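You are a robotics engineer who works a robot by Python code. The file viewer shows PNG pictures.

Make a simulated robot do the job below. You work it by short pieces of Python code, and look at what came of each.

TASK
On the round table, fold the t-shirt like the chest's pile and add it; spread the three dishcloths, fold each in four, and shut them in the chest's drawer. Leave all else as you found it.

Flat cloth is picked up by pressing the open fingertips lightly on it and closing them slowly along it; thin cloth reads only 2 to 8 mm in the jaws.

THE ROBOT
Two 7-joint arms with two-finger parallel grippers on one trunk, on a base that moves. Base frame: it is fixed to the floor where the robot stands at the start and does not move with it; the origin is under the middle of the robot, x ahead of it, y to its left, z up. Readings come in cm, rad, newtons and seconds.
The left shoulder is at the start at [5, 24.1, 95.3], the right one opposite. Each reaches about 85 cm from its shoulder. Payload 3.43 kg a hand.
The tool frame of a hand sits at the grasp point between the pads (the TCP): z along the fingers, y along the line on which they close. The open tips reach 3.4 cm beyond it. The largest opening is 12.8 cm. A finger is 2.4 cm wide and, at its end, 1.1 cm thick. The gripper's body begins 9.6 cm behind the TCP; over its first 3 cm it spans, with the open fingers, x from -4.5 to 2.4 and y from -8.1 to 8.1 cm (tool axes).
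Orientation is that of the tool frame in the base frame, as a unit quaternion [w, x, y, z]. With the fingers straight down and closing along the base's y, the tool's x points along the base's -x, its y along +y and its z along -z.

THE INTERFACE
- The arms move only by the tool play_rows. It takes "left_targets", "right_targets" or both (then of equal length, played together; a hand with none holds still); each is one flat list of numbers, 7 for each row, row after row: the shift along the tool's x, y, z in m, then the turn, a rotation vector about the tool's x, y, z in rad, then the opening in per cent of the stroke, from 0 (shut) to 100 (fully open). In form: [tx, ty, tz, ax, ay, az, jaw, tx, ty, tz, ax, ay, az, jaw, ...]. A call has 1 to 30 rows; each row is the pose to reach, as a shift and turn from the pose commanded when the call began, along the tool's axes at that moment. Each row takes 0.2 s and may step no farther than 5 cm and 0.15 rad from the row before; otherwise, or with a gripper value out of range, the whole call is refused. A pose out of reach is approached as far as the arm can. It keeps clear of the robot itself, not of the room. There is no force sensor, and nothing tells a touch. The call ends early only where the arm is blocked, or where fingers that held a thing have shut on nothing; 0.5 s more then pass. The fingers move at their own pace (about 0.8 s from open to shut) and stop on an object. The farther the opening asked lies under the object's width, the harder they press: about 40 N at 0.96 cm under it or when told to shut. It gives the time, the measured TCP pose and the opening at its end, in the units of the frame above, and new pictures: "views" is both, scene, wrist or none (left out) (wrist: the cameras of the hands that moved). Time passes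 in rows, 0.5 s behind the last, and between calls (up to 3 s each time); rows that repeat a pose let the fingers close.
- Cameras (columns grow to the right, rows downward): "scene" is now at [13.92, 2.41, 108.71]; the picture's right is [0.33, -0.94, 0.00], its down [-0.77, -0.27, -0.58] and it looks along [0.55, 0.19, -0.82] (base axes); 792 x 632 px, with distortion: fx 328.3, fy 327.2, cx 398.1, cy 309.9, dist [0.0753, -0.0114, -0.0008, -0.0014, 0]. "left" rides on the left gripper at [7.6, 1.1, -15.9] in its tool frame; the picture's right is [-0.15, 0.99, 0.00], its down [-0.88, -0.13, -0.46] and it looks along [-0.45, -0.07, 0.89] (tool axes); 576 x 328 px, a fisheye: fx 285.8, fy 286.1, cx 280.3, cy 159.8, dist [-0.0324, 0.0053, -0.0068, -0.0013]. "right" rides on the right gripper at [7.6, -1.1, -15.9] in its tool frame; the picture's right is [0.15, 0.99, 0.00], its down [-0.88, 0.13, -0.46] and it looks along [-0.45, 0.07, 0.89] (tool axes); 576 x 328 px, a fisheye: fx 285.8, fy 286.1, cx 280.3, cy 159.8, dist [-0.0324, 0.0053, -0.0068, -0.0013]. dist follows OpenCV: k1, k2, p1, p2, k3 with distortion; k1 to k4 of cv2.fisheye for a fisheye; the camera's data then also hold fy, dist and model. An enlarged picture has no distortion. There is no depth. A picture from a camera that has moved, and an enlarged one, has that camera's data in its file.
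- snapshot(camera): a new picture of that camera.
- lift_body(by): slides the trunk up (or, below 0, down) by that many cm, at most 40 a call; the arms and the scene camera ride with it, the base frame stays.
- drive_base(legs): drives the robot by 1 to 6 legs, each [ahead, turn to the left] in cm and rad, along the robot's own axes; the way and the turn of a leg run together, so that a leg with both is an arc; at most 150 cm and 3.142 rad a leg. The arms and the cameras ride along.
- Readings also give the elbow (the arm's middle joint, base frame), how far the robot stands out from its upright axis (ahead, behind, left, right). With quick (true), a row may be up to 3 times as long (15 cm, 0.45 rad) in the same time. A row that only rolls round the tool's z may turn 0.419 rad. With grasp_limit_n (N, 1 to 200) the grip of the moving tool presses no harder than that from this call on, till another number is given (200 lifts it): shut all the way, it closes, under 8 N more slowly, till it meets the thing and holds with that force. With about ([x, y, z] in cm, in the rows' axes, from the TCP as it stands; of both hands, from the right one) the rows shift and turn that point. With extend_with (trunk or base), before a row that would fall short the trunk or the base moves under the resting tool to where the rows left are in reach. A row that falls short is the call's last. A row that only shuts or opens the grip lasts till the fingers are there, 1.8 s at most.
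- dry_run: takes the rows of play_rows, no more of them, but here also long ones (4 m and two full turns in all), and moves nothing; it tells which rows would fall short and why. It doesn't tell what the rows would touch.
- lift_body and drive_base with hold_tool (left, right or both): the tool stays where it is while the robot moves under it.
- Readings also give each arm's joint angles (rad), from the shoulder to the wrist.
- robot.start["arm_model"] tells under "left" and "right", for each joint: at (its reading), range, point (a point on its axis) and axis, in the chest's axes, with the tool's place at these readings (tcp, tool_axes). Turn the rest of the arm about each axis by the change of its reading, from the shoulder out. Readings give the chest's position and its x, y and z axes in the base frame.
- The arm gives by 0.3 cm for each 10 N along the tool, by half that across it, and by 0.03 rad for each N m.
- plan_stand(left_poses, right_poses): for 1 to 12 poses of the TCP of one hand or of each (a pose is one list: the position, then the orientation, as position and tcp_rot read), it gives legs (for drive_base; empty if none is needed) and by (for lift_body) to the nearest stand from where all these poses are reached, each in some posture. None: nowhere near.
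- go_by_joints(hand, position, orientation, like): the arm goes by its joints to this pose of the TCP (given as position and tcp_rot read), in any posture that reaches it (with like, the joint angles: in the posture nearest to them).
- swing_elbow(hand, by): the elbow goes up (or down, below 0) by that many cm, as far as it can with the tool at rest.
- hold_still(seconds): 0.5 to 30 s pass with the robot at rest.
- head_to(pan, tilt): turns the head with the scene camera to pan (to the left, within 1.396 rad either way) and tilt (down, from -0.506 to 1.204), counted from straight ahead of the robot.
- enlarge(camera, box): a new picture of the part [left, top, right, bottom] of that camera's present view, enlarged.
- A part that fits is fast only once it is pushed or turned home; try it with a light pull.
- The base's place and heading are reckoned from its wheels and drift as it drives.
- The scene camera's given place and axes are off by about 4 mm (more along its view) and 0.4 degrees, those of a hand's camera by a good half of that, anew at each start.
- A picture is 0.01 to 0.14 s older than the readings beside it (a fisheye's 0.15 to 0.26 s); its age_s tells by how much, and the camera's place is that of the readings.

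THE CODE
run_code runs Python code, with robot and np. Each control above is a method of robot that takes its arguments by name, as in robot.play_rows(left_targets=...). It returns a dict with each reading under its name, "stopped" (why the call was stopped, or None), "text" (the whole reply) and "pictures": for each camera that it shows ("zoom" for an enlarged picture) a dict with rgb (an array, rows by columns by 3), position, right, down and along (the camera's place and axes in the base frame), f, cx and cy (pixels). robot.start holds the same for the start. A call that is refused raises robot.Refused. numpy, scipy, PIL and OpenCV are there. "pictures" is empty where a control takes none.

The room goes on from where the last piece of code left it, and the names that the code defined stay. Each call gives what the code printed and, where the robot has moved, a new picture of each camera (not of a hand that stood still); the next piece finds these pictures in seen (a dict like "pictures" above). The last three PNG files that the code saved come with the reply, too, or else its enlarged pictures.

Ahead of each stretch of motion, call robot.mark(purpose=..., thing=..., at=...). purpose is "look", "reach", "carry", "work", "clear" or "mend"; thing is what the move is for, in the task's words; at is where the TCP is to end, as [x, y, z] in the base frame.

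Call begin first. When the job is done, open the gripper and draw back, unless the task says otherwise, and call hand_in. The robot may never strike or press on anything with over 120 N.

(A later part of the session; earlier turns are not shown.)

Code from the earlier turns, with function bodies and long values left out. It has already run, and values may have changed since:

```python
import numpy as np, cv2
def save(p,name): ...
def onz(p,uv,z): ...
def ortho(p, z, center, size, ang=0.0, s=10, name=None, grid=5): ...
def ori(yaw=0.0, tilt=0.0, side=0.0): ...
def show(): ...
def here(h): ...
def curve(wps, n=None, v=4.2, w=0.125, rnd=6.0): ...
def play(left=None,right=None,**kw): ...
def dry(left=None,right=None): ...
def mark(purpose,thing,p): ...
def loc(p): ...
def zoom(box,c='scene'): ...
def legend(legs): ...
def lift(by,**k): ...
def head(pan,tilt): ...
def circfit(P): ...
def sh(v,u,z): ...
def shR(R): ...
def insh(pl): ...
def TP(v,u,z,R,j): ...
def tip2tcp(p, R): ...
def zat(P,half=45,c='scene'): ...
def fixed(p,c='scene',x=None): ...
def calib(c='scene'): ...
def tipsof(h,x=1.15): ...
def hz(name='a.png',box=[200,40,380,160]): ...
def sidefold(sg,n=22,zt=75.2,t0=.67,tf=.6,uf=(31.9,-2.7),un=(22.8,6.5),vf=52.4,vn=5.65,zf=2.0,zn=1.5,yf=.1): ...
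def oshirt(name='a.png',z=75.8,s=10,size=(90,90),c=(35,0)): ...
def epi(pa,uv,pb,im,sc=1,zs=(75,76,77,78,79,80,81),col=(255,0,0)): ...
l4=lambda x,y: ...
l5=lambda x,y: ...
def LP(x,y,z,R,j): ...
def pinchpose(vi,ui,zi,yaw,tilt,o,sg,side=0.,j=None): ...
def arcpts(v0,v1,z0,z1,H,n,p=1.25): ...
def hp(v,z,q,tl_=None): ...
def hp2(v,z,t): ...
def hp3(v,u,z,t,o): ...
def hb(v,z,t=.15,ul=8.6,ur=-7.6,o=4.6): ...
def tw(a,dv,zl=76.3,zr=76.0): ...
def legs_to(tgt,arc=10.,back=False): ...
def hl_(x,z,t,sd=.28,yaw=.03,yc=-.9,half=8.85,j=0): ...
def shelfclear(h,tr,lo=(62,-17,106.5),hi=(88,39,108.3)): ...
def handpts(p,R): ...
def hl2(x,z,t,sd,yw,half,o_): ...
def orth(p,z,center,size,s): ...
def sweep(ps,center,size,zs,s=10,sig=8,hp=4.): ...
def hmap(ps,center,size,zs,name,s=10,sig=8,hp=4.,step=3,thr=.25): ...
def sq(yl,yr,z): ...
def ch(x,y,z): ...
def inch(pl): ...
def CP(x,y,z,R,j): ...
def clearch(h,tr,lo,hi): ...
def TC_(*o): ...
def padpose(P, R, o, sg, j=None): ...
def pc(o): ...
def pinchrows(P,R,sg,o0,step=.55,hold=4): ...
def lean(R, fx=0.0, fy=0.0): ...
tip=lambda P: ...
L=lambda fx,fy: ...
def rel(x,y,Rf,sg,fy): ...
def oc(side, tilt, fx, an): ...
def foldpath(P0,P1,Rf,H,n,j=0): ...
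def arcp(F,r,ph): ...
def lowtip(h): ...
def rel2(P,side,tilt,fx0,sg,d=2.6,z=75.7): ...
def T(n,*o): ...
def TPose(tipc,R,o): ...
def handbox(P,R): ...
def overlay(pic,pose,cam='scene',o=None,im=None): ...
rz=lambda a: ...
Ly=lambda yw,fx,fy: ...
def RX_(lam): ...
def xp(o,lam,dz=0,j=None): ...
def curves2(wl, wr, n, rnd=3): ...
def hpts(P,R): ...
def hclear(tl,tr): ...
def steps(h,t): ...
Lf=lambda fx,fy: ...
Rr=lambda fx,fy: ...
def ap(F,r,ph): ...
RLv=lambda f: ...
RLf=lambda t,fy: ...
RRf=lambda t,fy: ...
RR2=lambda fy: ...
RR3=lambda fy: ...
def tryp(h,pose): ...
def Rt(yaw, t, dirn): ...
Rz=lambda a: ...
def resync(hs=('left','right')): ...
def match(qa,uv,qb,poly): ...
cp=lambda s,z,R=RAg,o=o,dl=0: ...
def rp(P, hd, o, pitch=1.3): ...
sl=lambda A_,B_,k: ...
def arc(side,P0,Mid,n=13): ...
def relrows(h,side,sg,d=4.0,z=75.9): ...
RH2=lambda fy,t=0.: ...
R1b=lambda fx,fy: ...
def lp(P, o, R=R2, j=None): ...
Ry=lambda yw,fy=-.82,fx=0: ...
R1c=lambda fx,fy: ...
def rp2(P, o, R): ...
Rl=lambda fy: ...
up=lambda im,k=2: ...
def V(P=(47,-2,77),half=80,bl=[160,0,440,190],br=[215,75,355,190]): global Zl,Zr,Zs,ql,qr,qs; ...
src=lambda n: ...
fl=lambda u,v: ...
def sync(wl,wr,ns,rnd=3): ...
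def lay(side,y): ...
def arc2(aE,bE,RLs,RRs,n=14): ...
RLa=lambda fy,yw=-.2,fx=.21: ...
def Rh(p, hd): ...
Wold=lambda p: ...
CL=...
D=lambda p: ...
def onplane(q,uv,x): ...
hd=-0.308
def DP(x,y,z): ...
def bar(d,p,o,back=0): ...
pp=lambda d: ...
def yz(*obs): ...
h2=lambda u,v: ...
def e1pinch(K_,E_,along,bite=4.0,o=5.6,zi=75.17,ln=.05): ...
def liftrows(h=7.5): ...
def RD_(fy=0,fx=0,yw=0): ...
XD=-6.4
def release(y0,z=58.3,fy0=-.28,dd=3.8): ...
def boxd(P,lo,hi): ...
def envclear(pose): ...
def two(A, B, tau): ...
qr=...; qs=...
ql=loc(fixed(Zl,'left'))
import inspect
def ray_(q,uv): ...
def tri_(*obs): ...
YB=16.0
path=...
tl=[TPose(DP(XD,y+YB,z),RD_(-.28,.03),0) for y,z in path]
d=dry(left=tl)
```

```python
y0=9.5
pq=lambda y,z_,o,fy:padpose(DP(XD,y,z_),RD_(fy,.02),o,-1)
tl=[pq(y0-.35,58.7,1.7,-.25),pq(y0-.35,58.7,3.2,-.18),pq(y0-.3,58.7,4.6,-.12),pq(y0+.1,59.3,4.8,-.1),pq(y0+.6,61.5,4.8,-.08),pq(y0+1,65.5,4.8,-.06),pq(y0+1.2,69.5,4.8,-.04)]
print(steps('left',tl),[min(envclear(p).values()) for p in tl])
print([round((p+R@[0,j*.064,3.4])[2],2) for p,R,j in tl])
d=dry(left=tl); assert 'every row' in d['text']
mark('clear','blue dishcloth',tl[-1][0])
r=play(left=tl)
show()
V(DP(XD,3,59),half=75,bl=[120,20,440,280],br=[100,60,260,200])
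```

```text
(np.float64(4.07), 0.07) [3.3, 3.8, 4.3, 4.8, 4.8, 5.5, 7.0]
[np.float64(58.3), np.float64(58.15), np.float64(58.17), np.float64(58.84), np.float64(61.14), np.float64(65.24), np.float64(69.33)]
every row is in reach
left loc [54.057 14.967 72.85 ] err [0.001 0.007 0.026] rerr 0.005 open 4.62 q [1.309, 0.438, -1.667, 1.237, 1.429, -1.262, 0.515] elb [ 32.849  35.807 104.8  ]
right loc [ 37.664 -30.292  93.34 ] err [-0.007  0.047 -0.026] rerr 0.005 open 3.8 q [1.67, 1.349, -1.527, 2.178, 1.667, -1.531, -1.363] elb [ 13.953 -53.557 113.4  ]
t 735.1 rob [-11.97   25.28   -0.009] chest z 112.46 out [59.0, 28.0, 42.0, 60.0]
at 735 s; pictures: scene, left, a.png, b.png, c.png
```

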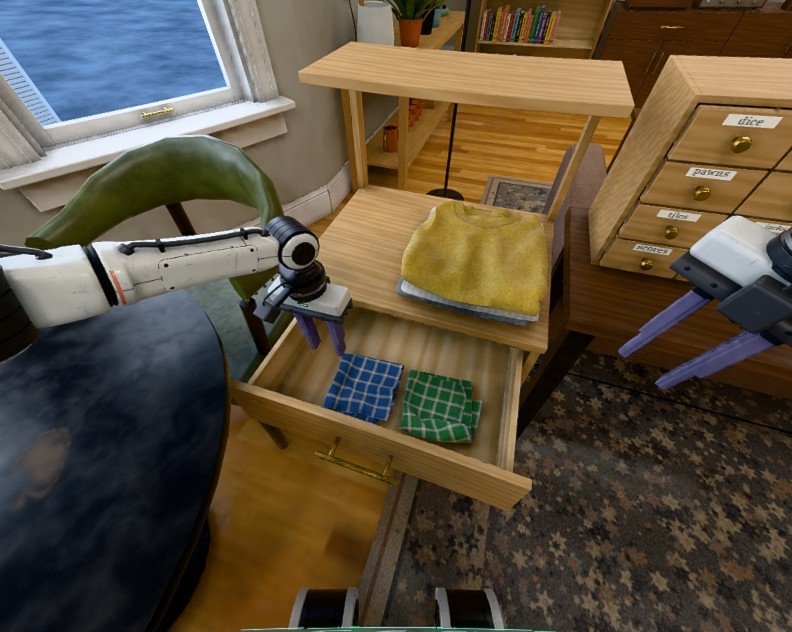

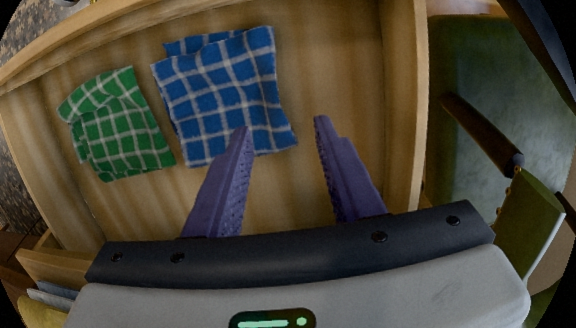

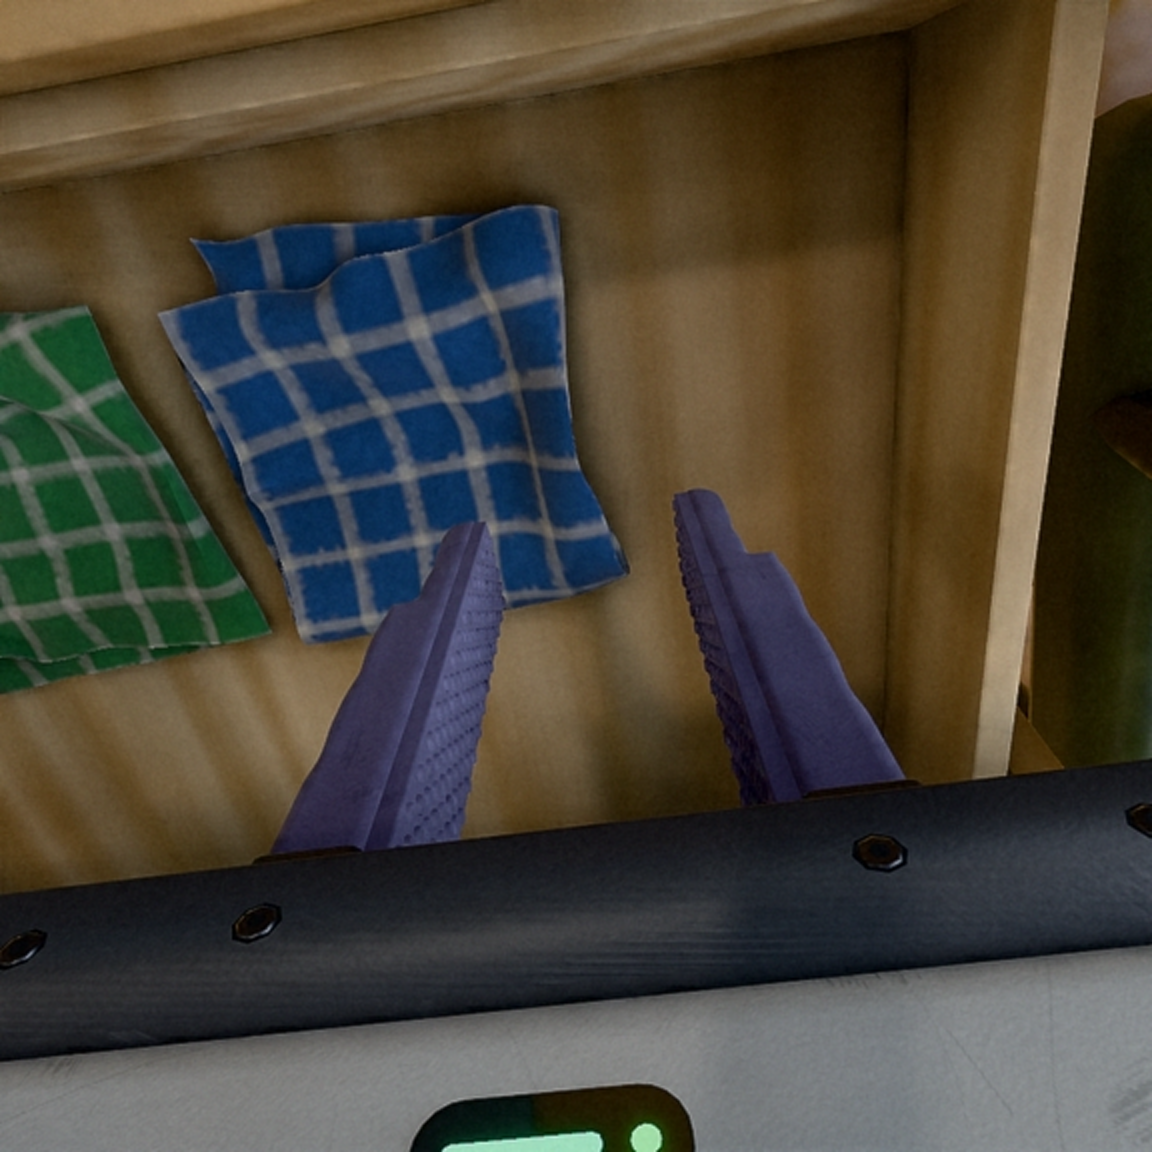

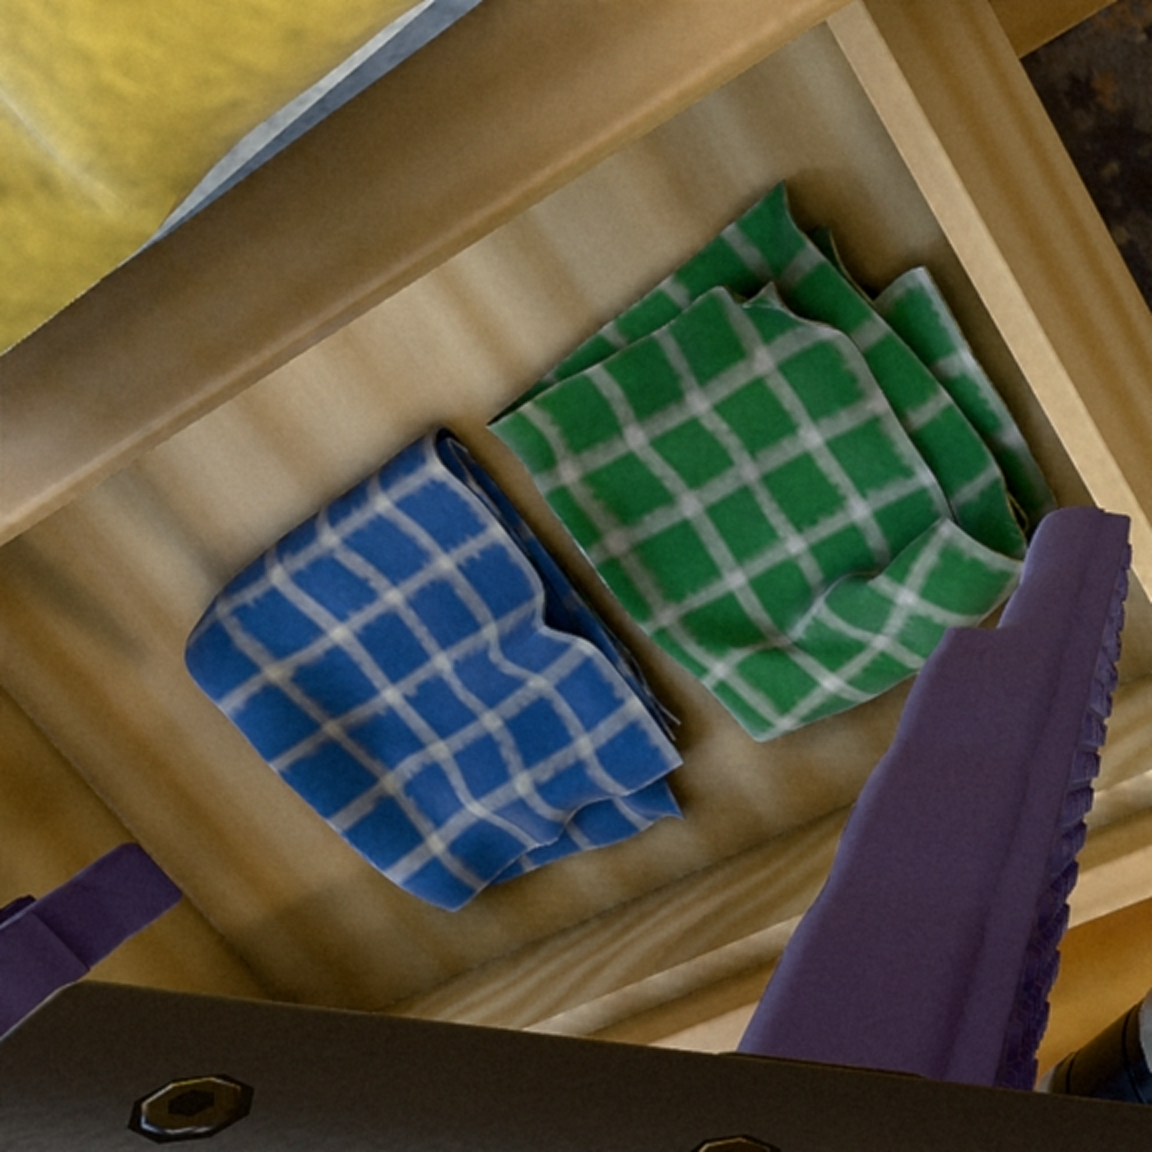

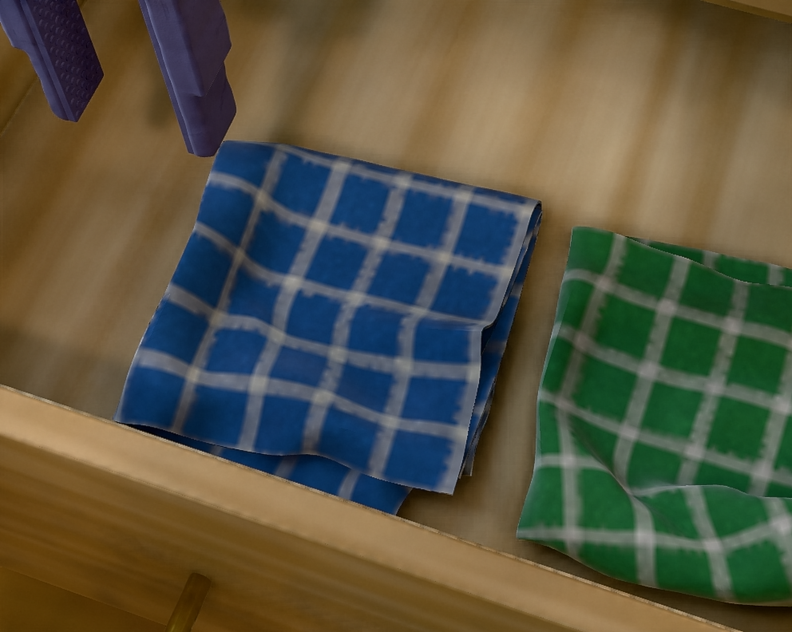

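```python
for nm,a,b,c in [('top corner',(453,494),(682,762),(158,313)),('open roll end',(117,420),(455,910),(556,207)),('K',(224,141),(187,652),(628,570)),('E2 far',(541,203),(440,430),(303,642))]:
    p,e=tri_((qs,a),(qr,h2(*b)),(ql,h2(*c))); print(nm,D(p).round(1),e)
p,e=tri_((qr,h2(682,817)),(ql,h2(191,239))); print('low corner',D(p).round(1),e)
p,e=tri_((qs,(208,300)),(qr,h2(332,728)),(ql,h2(516,385))); print('ridge',D(p).round(1),e)
ortho(ql,58.5,DP(-6,2,58.5),(44,26),ang=hd,s=22,name='a.png')
```

```text
top corner [-12.6  -1.6  58.3] [0.03 0.03 0.04]
open roll end [-13.9  12.8  57.5] [0.23 0.33 0.14]
K [-0.5 13.8 58.7] [0.17 0.09 0.08]
E2 far [ 1.6 -0.9 57.7] [0.18 0.1  0.11]
low corner [-14.7   0.3  57.8] [0.07 0.07]
ridge [-7.  11.2 57.6] [0.61 1.55 1.33]
at 735 s; pictures: a.png
```

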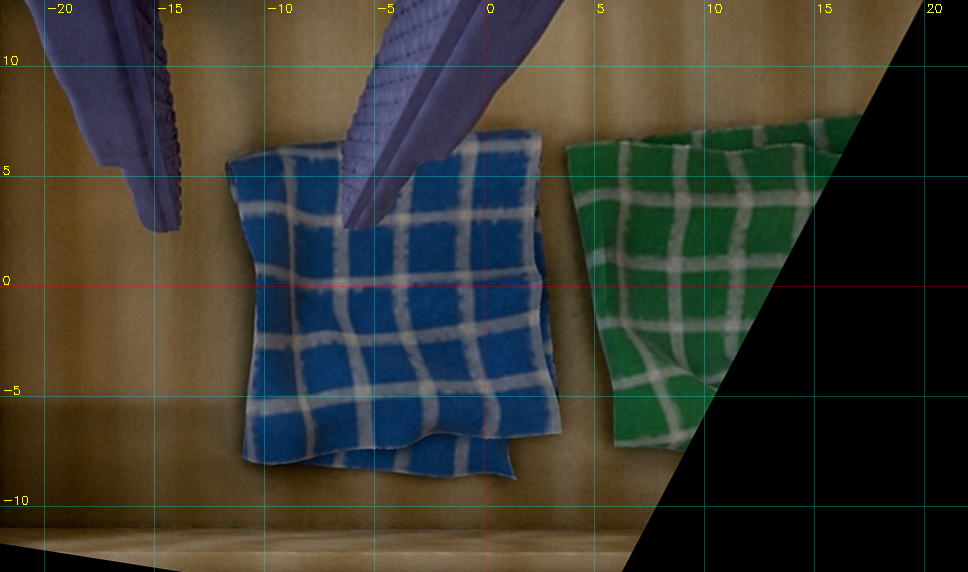

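```python
print(CL['red'])
h=here('left'); t0=tip(h)
wps=[h,TPose(t0+np.array([-1,1,9.]),h[1],5.2),TPose((30,38,84),ori(-.2,0),5.6),TPose((2,57,84),ori(-.03,0),5.6),TPose((-6,60.7,82.5),ori(0,0),5.6)]
tl=curve(wps,v=4.2,rnd=6)
print(len(tl),steps('left',tl))
for p in tl: print(tip(p).round(1),min(envclear(p).values()))
d=dry(left=tl); print(d['text'][:600]); print(d.keys())
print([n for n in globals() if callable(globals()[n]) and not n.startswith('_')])
```

```text
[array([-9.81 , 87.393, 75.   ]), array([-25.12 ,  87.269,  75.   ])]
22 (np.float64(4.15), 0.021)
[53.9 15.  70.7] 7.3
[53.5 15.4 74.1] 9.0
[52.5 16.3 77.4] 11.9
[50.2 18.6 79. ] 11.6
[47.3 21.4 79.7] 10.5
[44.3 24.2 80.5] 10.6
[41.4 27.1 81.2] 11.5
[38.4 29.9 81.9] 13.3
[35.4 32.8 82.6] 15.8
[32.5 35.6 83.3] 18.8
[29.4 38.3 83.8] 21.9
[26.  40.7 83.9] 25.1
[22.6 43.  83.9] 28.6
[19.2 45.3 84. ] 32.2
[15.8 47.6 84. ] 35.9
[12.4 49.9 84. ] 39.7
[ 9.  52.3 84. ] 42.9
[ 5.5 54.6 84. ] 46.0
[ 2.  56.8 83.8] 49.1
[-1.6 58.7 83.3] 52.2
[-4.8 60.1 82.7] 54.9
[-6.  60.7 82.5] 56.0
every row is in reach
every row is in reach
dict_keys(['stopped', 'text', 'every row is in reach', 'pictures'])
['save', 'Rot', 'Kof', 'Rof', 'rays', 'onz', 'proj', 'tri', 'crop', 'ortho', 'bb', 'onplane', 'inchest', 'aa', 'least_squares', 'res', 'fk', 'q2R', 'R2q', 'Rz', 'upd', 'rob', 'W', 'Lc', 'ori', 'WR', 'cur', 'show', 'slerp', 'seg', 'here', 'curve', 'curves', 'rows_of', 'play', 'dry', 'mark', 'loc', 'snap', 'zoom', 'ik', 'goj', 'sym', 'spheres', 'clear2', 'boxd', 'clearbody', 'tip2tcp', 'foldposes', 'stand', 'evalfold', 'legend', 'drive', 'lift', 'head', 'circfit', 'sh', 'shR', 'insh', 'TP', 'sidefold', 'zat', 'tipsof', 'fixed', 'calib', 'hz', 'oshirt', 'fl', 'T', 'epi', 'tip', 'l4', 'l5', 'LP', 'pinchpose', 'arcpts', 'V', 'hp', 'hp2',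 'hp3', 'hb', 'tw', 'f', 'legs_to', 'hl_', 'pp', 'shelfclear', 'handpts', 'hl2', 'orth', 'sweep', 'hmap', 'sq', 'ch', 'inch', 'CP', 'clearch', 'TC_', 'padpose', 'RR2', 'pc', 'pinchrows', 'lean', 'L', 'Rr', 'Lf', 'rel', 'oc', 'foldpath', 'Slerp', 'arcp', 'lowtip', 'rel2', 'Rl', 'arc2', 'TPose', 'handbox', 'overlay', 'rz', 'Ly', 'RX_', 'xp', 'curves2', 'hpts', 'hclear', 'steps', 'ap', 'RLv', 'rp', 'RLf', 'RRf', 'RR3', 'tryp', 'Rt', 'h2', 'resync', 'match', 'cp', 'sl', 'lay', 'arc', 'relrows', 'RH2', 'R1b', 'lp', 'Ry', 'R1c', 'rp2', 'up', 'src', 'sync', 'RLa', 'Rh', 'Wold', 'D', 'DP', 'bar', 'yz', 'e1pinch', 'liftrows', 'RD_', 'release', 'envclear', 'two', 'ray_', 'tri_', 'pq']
at 735 s; pictures: scene
```

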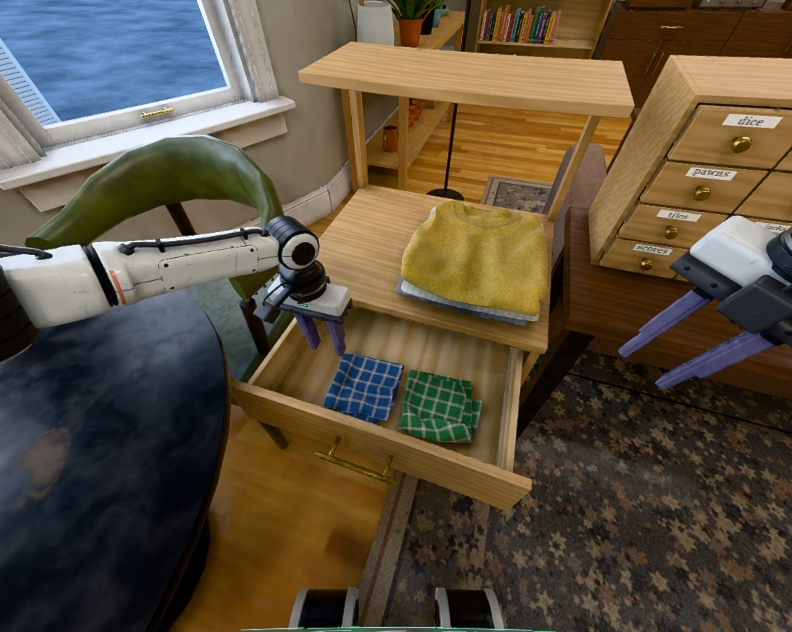

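```python
mark('reach','red dishcloth',tl[-1][0])
r=play(left=tl)
show()
Zl=zoom([60,0,400,260],'left'); ql=loc(fixed(Zl,'left')); save(up(Zl['rgb']),'a.png')
ortho(ql,75.6,np.array([-6,56,75.6]),(30,26),ang=0,s=30,name='b.png')
```

```text
left loc [-6.007 60.788 86.   ] err [-0.007  0.088  0.1  ] rerr 0.005 open 5.61 q [-1.14, 0.333, 1.632, 1.923, 1.248, -1.895, -0.956] elb [-21.069  36.432 100.7  ]
right loc [ 37.644 -30.292  93.33 ] err [-0.017  0.046 -0.036] rerr 0.005 open 3.8 q [1.669, 1.349, -1.529, 2.18, 1.665, -1.527, -1.363] elb [ 13.843 -53.558 113.5  ]
t 741.9 rob [-11.96   25.28   -0.009] chest z 112.55 out [44.0, 28.0, 67.0, 60.0]
at 742 s; pictures: scene, left, a.png, b.png
```

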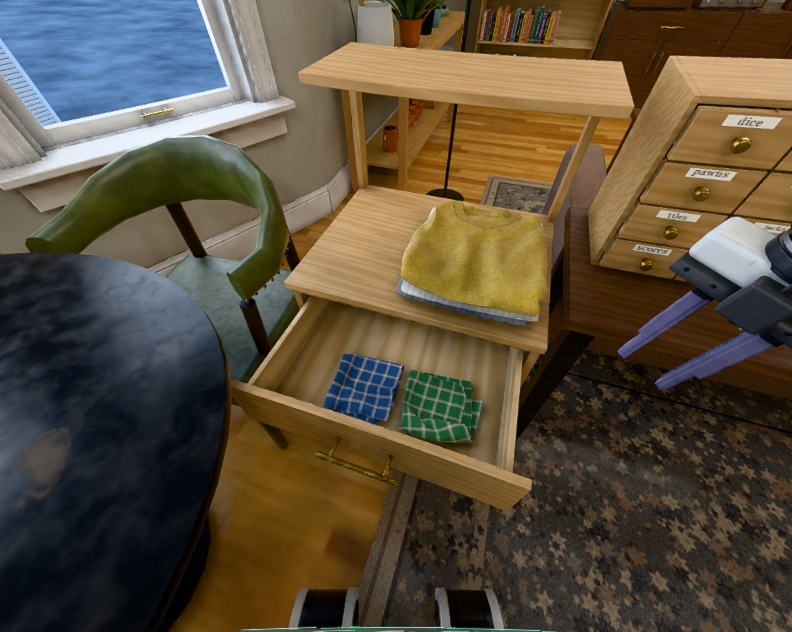

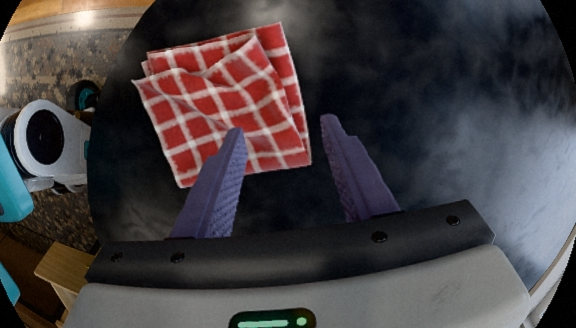

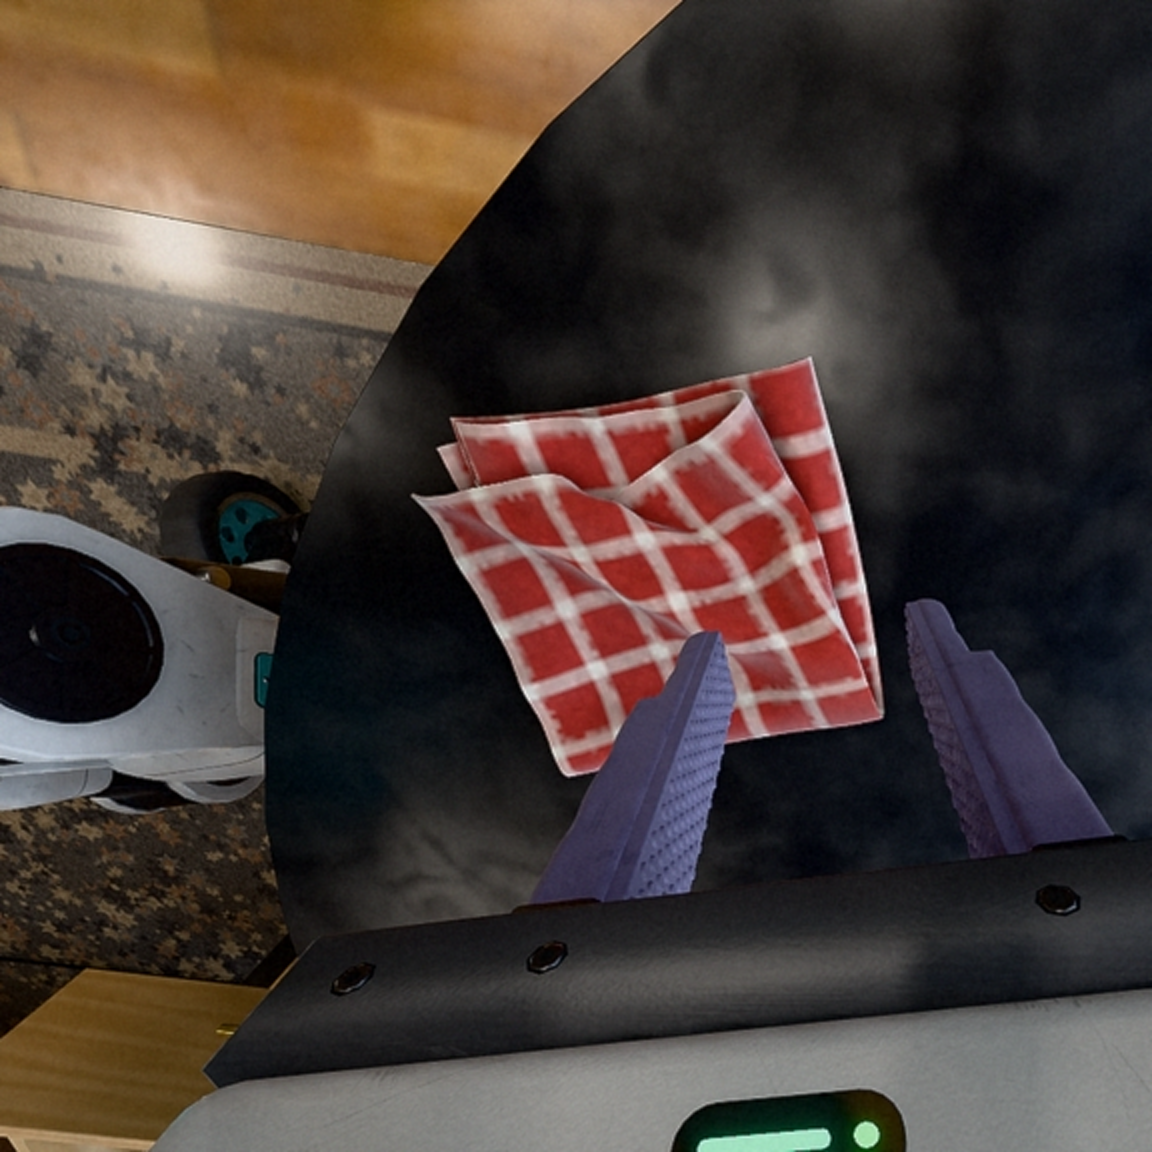

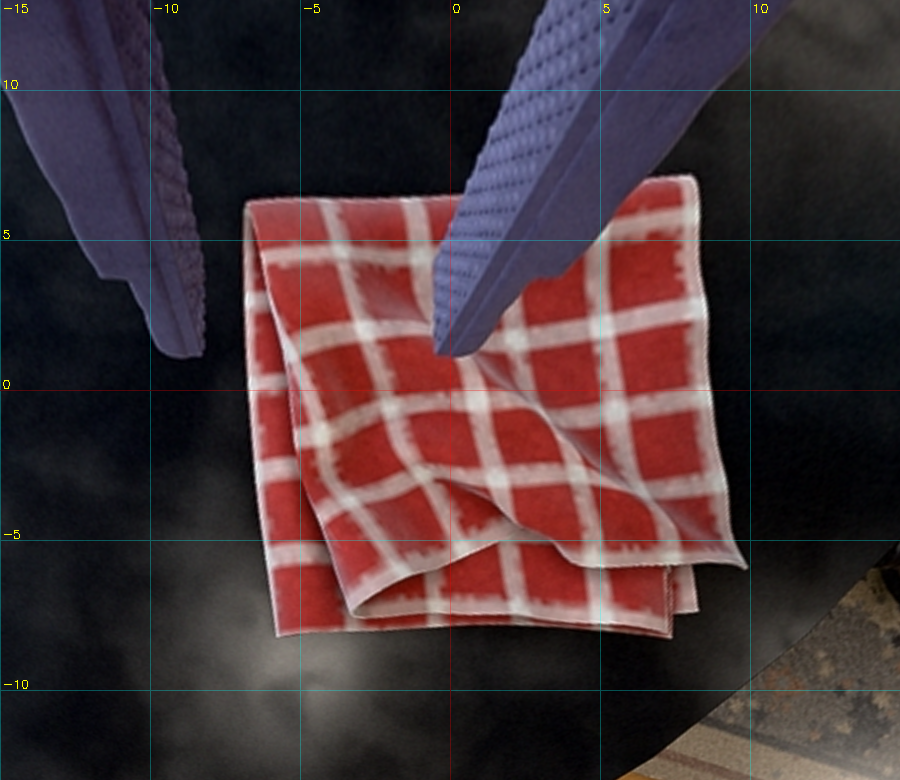

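```python
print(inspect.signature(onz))
def on_(q,uv,z):
    o,d=ray_(q,uv); return o+d*(z-o[2])/d[2]
Kr=on_(ql,h2(882,716),75.5); Er=on_(ql,h2(811,358),75.3); Mr=on_(ql,h2(862,560),75.3); Tr=on_(ql,h2(825,570),76.0)
print(Kr,Er,Mr,Tr)
Ea=Er+np.array([0,.2,0]); Ka=Kr+np.array([0,.2,0])
L_=np.linalg.norm((Ka-Ea)[:2]); print(L_)
tl=e1pinch(Ea,Ka,along=L_-6.5,bite=4.3,o=5.8,zi=75.14,ln=.055)
print(len(tl),steps('left',tl))
for p in tl: print(tip(p).round(2),round(p[2],1))
d=dry(left=tl); print(d['text'][:300])
print(robot.start['arm_model']['left'].keys() if isinstance(robot.start['arm_model']['left'],dict) else None)
try: print([j['range'] for j in robot.start['arm_model']['left']['joints']])
except Exception as e: print(robot.start['arm_model']['left'])
```

```text
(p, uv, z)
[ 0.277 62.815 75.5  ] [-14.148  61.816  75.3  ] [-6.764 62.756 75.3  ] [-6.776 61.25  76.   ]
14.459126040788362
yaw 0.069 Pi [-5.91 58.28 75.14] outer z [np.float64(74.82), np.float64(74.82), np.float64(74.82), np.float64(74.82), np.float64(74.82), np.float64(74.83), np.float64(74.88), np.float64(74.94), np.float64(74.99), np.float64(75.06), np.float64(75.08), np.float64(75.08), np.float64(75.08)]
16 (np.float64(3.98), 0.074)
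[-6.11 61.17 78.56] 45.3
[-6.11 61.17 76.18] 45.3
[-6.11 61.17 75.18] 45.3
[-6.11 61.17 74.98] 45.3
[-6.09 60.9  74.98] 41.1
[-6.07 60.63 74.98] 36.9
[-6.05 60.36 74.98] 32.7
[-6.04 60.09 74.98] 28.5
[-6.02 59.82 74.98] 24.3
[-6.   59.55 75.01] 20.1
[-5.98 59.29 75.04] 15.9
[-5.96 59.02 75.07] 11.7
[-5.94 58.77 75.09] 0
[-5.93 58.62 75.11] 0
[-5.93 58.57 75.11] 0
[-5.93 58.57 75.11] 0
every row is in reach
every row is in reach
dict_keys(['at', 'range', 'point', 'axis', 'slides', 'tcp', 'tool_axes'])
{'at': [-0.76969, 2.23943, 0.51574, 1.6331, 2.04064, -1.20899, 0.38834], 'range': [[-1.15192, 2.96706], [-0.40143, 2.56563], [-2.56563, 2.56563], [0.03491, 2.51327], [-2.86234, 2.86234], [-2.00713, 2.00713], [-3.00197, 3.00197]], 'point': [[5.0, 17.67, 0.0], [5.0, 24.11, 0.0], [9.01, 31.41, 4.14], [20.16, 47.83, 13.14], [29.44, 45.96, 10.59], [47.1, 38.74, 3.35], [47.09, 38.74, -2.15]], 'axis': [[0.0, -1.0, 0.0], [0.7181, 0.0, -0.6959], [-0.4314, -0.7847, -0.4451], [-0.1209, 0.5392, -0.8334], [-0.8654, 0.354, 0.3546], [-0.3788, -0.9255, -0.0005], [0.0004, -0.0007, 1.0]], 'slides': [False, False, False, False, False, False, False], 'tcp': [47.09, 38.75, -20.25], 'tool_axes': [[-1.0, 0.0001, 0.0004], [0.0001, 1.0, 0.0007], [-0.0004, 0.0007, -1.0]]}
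at 742 s; pictures: scene
```

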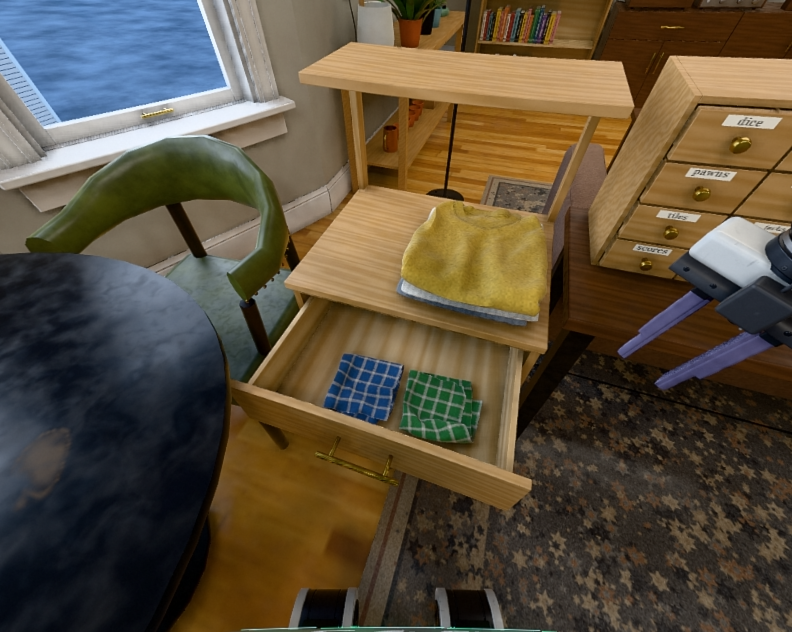

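```python
mark('reach','red dishcloth',tl[-1][0])
r=play(left=tl)
show()
Zl=zoom([140,20,400,240],'left'); ql=loc(fixed(Zl,'left')); save(up(Zl['rgb']),'a.png')
```

```text
left loc [-5.832 59.09  78.75 ] err [0.122 0.177 0.257] rerr 0.009 open 0.85 q [-1.061, 0.291, 1.452, 1.854, 1.166, -1.812, -0.927] elb [-20.258  35.239  98.2  ]
right loc [ 37.654 -30.302  93.32 ] err [-0.017  0.036 -0.046] rerr 0.005 open 3.8 q [1.669, 1.349, -1.529, 2.18, 1.663, -1.527, -1.363] elb [ 13.953 -53.557 113.5  ]
t 745.2 rob [-11.97   25.28   -0.009] chest z 112.56 out [44.0, 28.0, 67.0, 60.0]
at 745 s; pictures: scene, left, a.png
```

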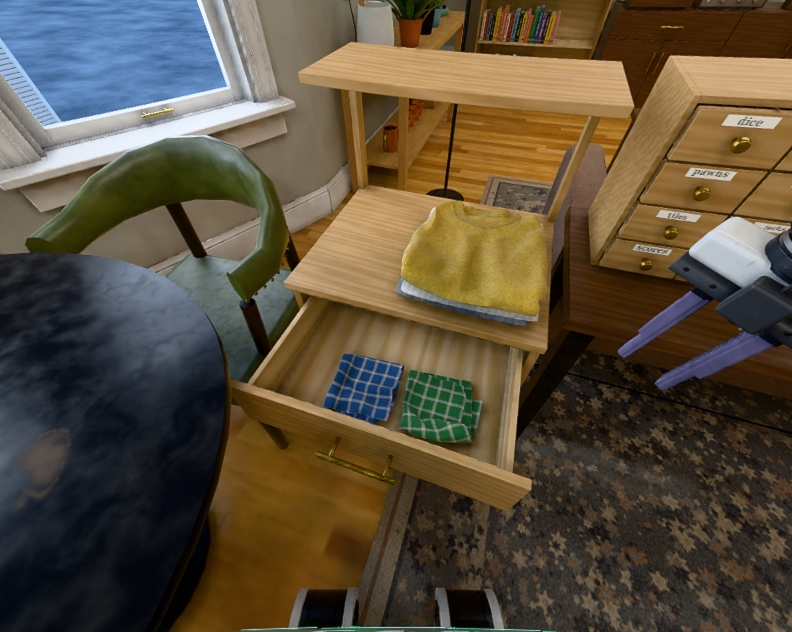

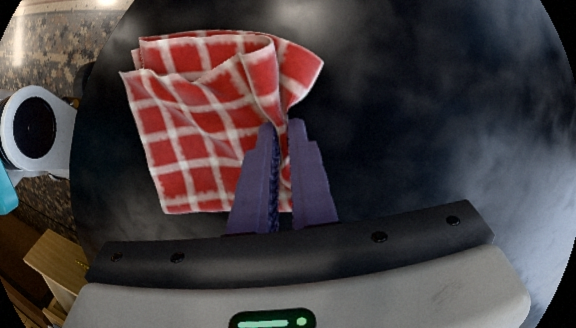

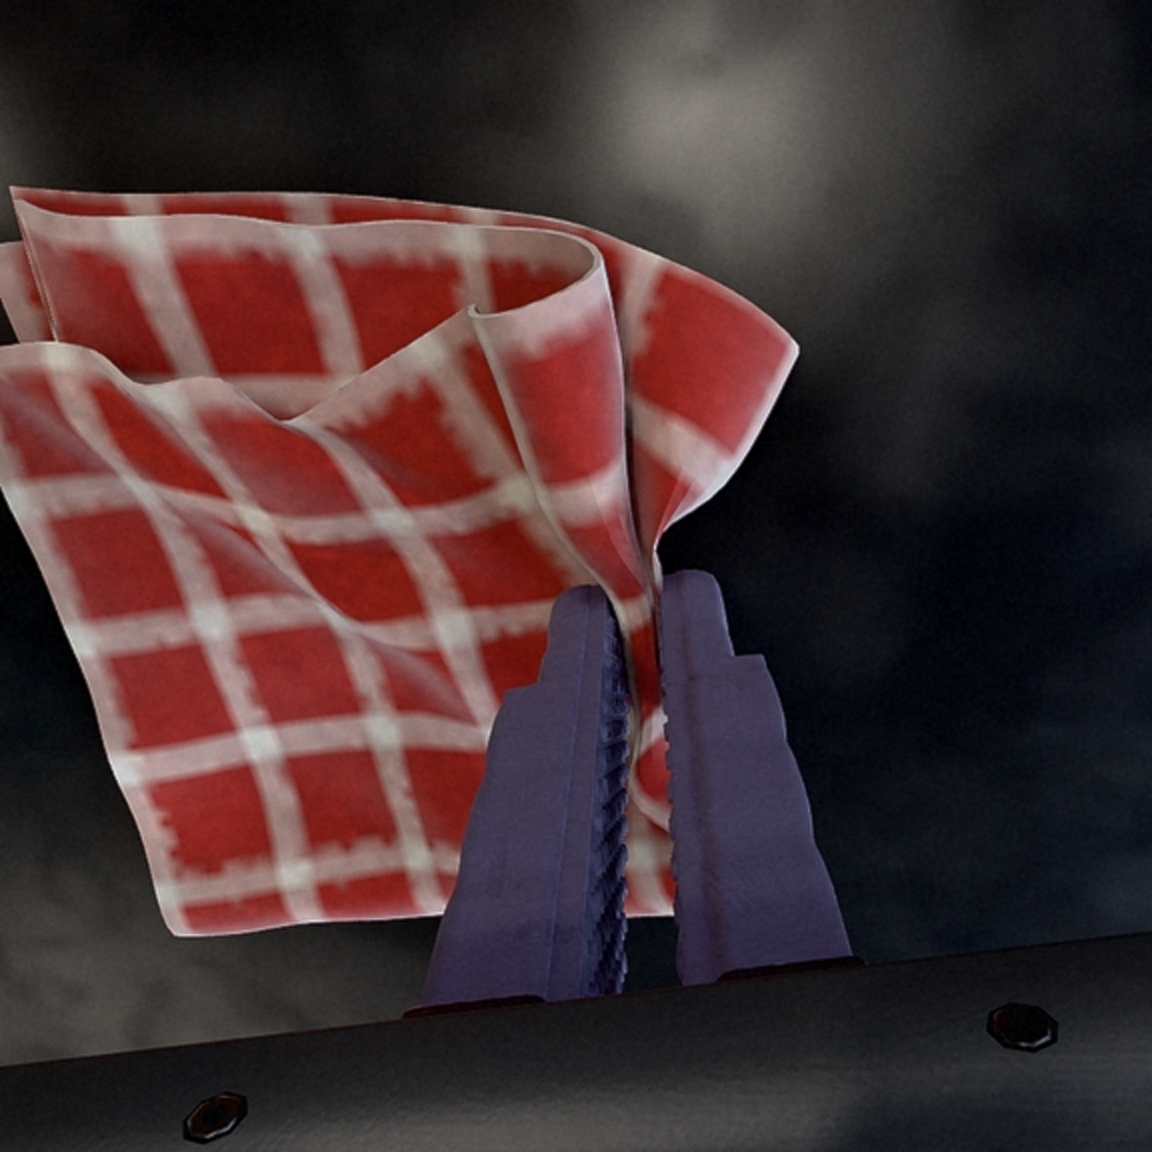

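```python
tl=liftrows()
print(steps('left',tl))
d=dry(left=tl); assert 'every row' in d['text']
mark('carry','red dishcloth',tl[-1][0])
r=play(left=tl)
show()
Zl=zoom([140,0,420,260],'left'); ql=loc(fixed(Zl,'left')); save(up(Zl['rgb']),'a.png')
```

```text
(np.float64(2.13), 0.036)
every row is in reach
left loc [-5.761 56.71  86.05 ] err [0.04  0.023 0.04 ] rerr 0.003 open 0.35 q [-1.121, 0.225, 1.641, 2.087, 1.257, -1.925, -0.833] elb [-21.84   33.215  99.8  ]
right loc [ 37.644 -30.282  93.33 ] err [-0.017  0.066 -0.036] rerr 0.005 open 3.8 q [1.667, 1.349, -1.529, 2.18, 1.663, -1.527, -1.363] elb [ 13.943 -53.567 113.5  ]
t 746.8 rob [-11.96   25.29   -0.009] chest z 112.62 out [44.0, 29.0, 63.0, 60.0]
at 747 s; pictures: scene, left, a.png
```

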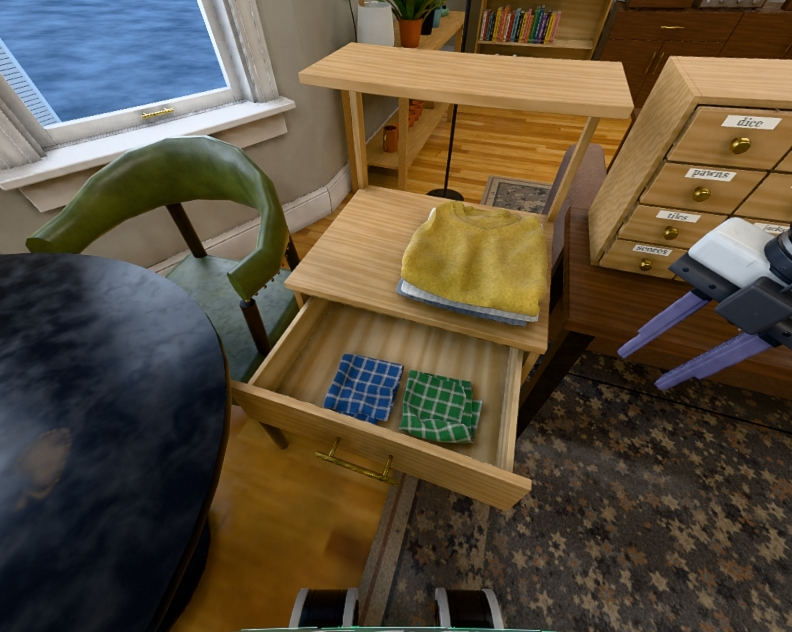

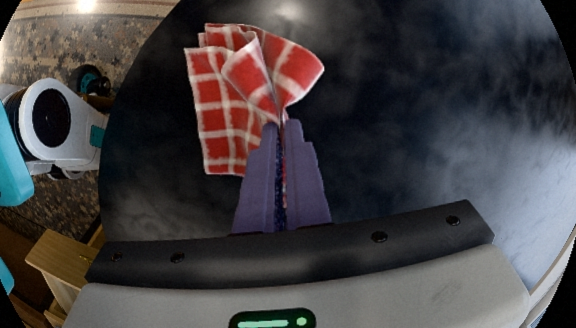

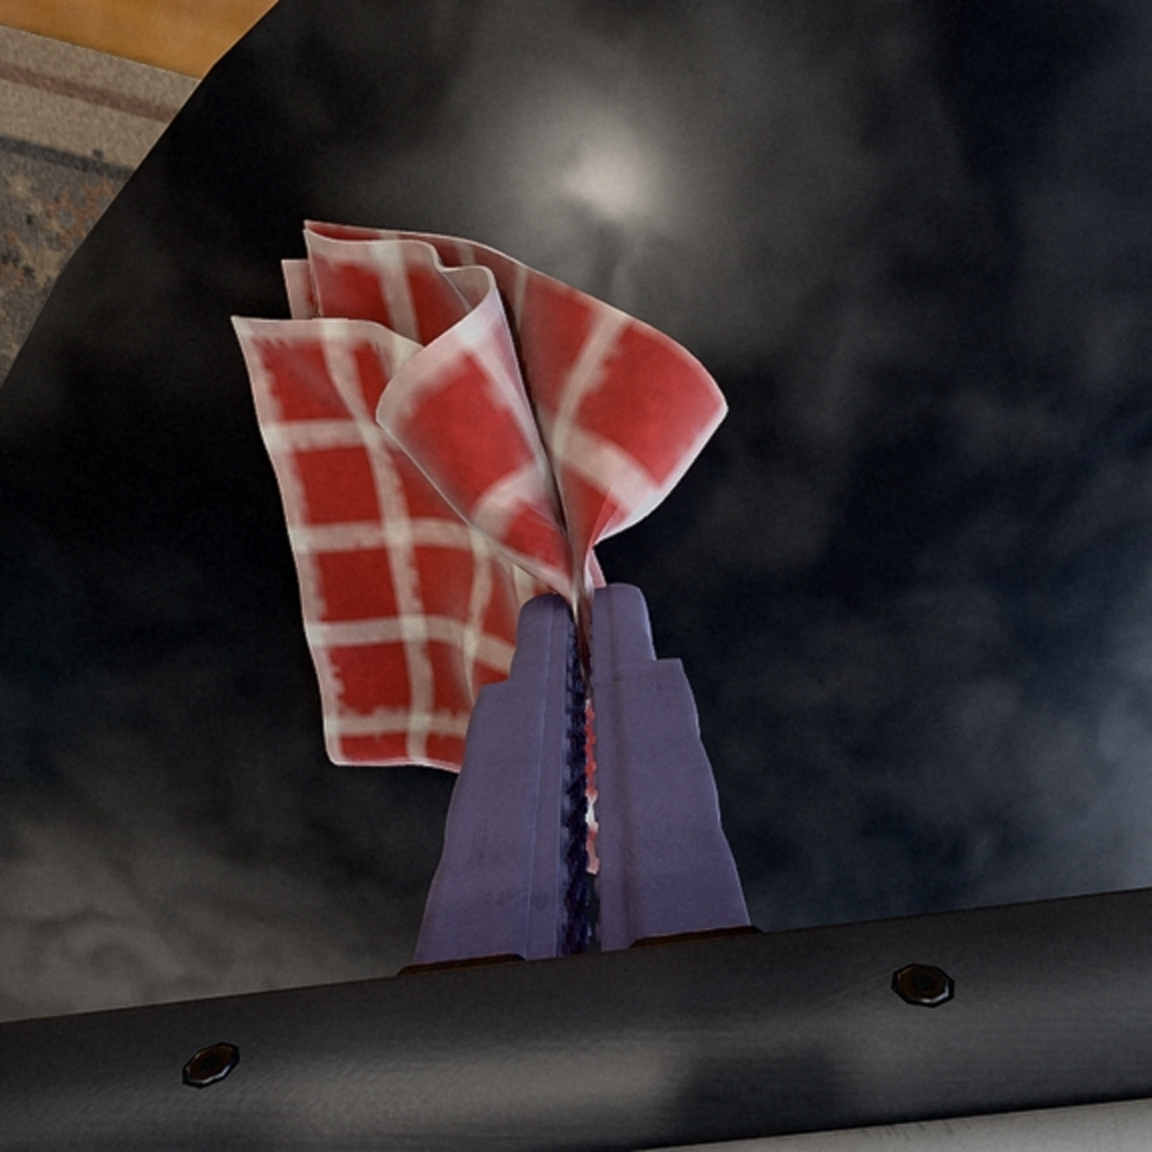

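```python
h=here('left'); t0=tip(h)
YS=6.3; YF=18.3
wps=[h,TPose(t0+np.array([1.2,-1.5,6.5]),h[1],0),TPose(DP(-20,24,89),RD_(-.05),0),TPose(DP(XD-1.5,YS+3,82),RD_(-.2,.02),0),TPose(DP(XD,YS,73.0),RD_(-.26,.03),0)]
tl=curve(wps,v=3.5,rnd=4)
print(len(tl),steps('left',tl))
for p in tl: print(tip(p).round(1),D(tip(p)).round(1),min(envclear(p).values()))
d=dry(left=tl); print(d['text'][:300])
print(envclear(TPose(DP(XD,YF,58.7),RD_(-.26,.03),0)),envclear(TPose(DP(XD,YF,58.7),RD_(-.2,.03),0)))
```

```text
28 (np.float64(3.39), 0.026)
[-5.5 56.3 84.2] [-75.6  34.6  84.2] 54.7
[-4.8 55.5 87.4] [-74.8  34.   87.4] 55.6
[-3.  54.4 89. ] [-72.6  33.5  89. ] 54.8
[-0.1 52.8 89. ] [-69.4  32.9  89. ] 52.4
[ 2.9 51.2 89. ] [-66.   32.3  89. ] 49.9
[ 5.9 49.6 89. ] [-62.7  31.7  89. ] 46.9
[ 8.9 48.  89. ] [-59.3  31.1  89. ] 43.8
[11.9 46.5 89. ] [-56.   30.5  89. ] 40.8
[14.9 44.9 89. ] [-52.7  29.9  89. ] 37.9
[17.9 43.3 89. ] [-49.3  29.3  89. ] 35.0
[20.9 41.7 89. ] [-46.   28.7  89. ] 32.2
[23.9 40.1 89. ] [-42.7  28.1  89. ] 29.6
[26.9 38.5 89. ] [-39.3  27.5  89. ] 27.1
[29.9 37.  89. ] [-36.   26.9  89. ] 24.9
[32.9 35.4 89. ] [-32.7  26.3  89. ] 22.9
[35.9 33.8 89. ] [-29.3  25.7  89. ] 21.2
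[38.9 32.2 88.9] [-26.   25.1  88.9] 20.0
[41.9 30.6 88.9] [-22.7  24.5  88.9] 19.2
[44.4 28.6 88.6] [-19.7  23.3  88.6] 18.7
[45.7 25.8 87.5] [-17.5  21.   87.5] 17.6
[46.9 22.8 86.3] [-15.5  18.5  86.3] 16.7
[48.1 19.8 85.1] [-13.4  16.   85.1] 16.0
[49.3 16.8 83.9] [-11.4  13.5  83.9] 15.7
[50.5 13.8 82.7] [-9.3 11.  82.7] 15.0
[51.4 11.4 80.8] [-7.8  9.  80.8] 12.7
[51.6 10.1 77.7] [-7.2  7.9 77.7] 11.1
[51.8  9.  74.6] [-6.7  6.8 74.6] 9.5
[51.9  8.4 73. ] [-6.4  6.3 73. ] 8.4
left hand would fall short: row 2, 3, 4, 5, 6, 7, 24, 25, 26, 27, 28 (row 2: joint 1, 6 at its end (1 is at the shoulder); short by 0.8 cm and 0.0 rad; another posture of the arm reaches the last pose; with extend_with the robot looks for a place from which the rows are in reach)
left hand would fall short: row 2, 3, 4, 5, 6, 7, 24, 25, 26, 27, 28 (row 2: joint 1, 6 at its end (1 is at the shoulder); short by 0.8 cm and 0.0 rad; another posture of the arm reaches the last pose; with extend_with the robot looks for a place from which the rows are in reach)
{'slab': 5.1, 'pile': 11.3, 'front': 4.5, 'fw': 7.6, 'rw': 37.9, 'lw': 3.4} {'slab': 5.1, 'pile': 10.7, 'front': 4.9, 'fw': 8.0, 'rw': 37.0, 'lw': 3.7}
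at 747 s; pictures: scene
```

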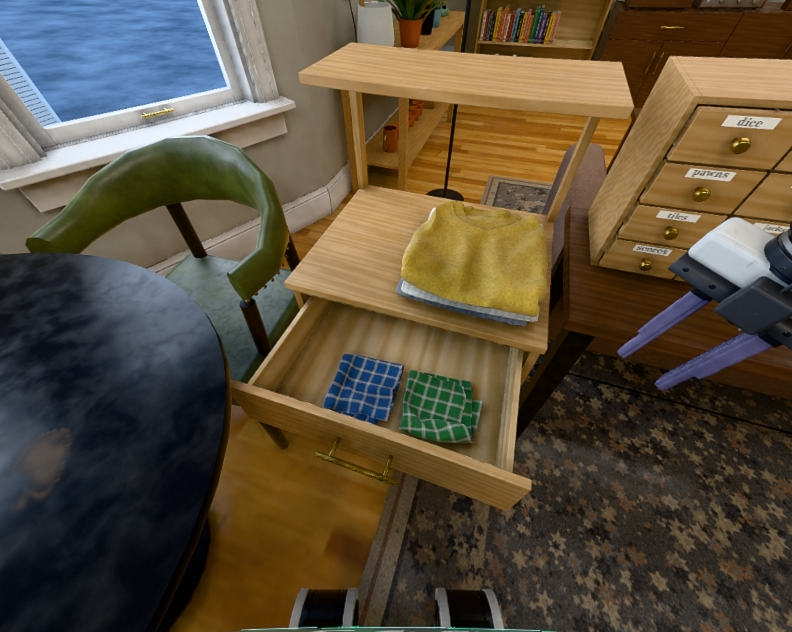

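```python
h=here('left'); t0=tip(h)
def mk(zc,l1,l2,mid=(22,42),v=3.5):
    wps=[h,TPose((t0[0]+1.5,t0[1]-1,zc),lean(ori(.05,0),l1*.6,l1*.8),0),TPose((mid[0],mid[1],zc),lean(ori(-.1,0),l2*.9,l2*.4),0),TPose(DP(-18,21,zc-.5),RD_(-.05,l2*.5),0),TPose(DP(XD-1.5,YS+3,81),RD_(-.2,.02),0),TPose(DP(XD,YS,73.0),RD_(-.26,.03),0)]
    return curve(wps,v=v,rnd=4)
for zc,l1,l2,mid in [(88.3,.12,.12,(22,42)),(88.3,.2,.2,(22,42)),(88.3,.3,.3,(22,42)),(88.3,.15,.15,(22,48)),(88.3,.25,.25,(24,48))]:
    tl=mk(zc,l1,l2,mid,3.6)
    d=dry(left=tl); print(zc,l1,l2,mid,len(tl),steps('left',tl),d['text'][:10])
```

```text
left hand would fall short: row 7, 8, 9, 10, 11, 12, 13, 14, 22, 23, 24, 25, 26 (row 7: joint 4, 6 at its end (1 is at the shoulder); short by 1.8 cm and 0.017 rad; another posture of the arm reaches the last pose; with extend_with the robot looks for a place from which the rows are in reach)
88.3 0.12 0.12 (22, 42) 26 (np.float64(3.59), 0.064) left hand 
left hand would fall short: row 6, 7, 8, 9, 10, 11, 12, 13, 14, 15, 16, 17, 18, 19, 20, 21, 22, 23, 24, 25, 26 (row 6: joint 4 at its end (1 is at the shoulder); short by 1.8 cm and 0.017 rad; another posture of the arm reaches the last pose; with extend_with the robot looks for a place from which the rows are in reach)
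88.3 0.2 0.2 (22, 42) 26 (np.float64(3.6), 0.108) left hand 
left hand would fall short: row 6, 7, 8, 9, 10, 11, 12, 13, 14, 15, 16, 17, 18, 19, 20, 21, 22, 23, 24, 25, 26, 27 (row 6: joint 4 at its end (1 is at the shoulder); short by 1.3 cm and 0.0 rad; another posture of the arm reaches the last pose; with extend_with the robot looks for a place from which the rows are in reach)
88.3 0.3 0.3 (22, 42) 27 (np.float64(3.54), 0.12) left hand 
left hand would fall short: row 23, 24, 25, 26, 27 (row 23: joint 1, 2 at its end (1 is at the shoulder); short by 2.2 cm and 0.017 rad; another posture of the arm reaches the last pose; with extend_with the robot looks for a place from which the rows are in reach)
88.3 0.15 0.15 (22, 48) 27 (np.float64(3.52), 0.079) left hand 
left hand would fall short: row 23, 24, 25, 26, 27 (row 23: joint 1, 2 at its end (1 is at the shoulder); short by 1.6 cm and 0.017 rad; another posture of the arm reaches the last pose; with extend_with the robot looks for a place from which the rows are in reach)
88.3 0.25 0.25 (24, 48) 27 (np.float64(3.55), 0.119) left hand
at 747 s; pictures: scene
```

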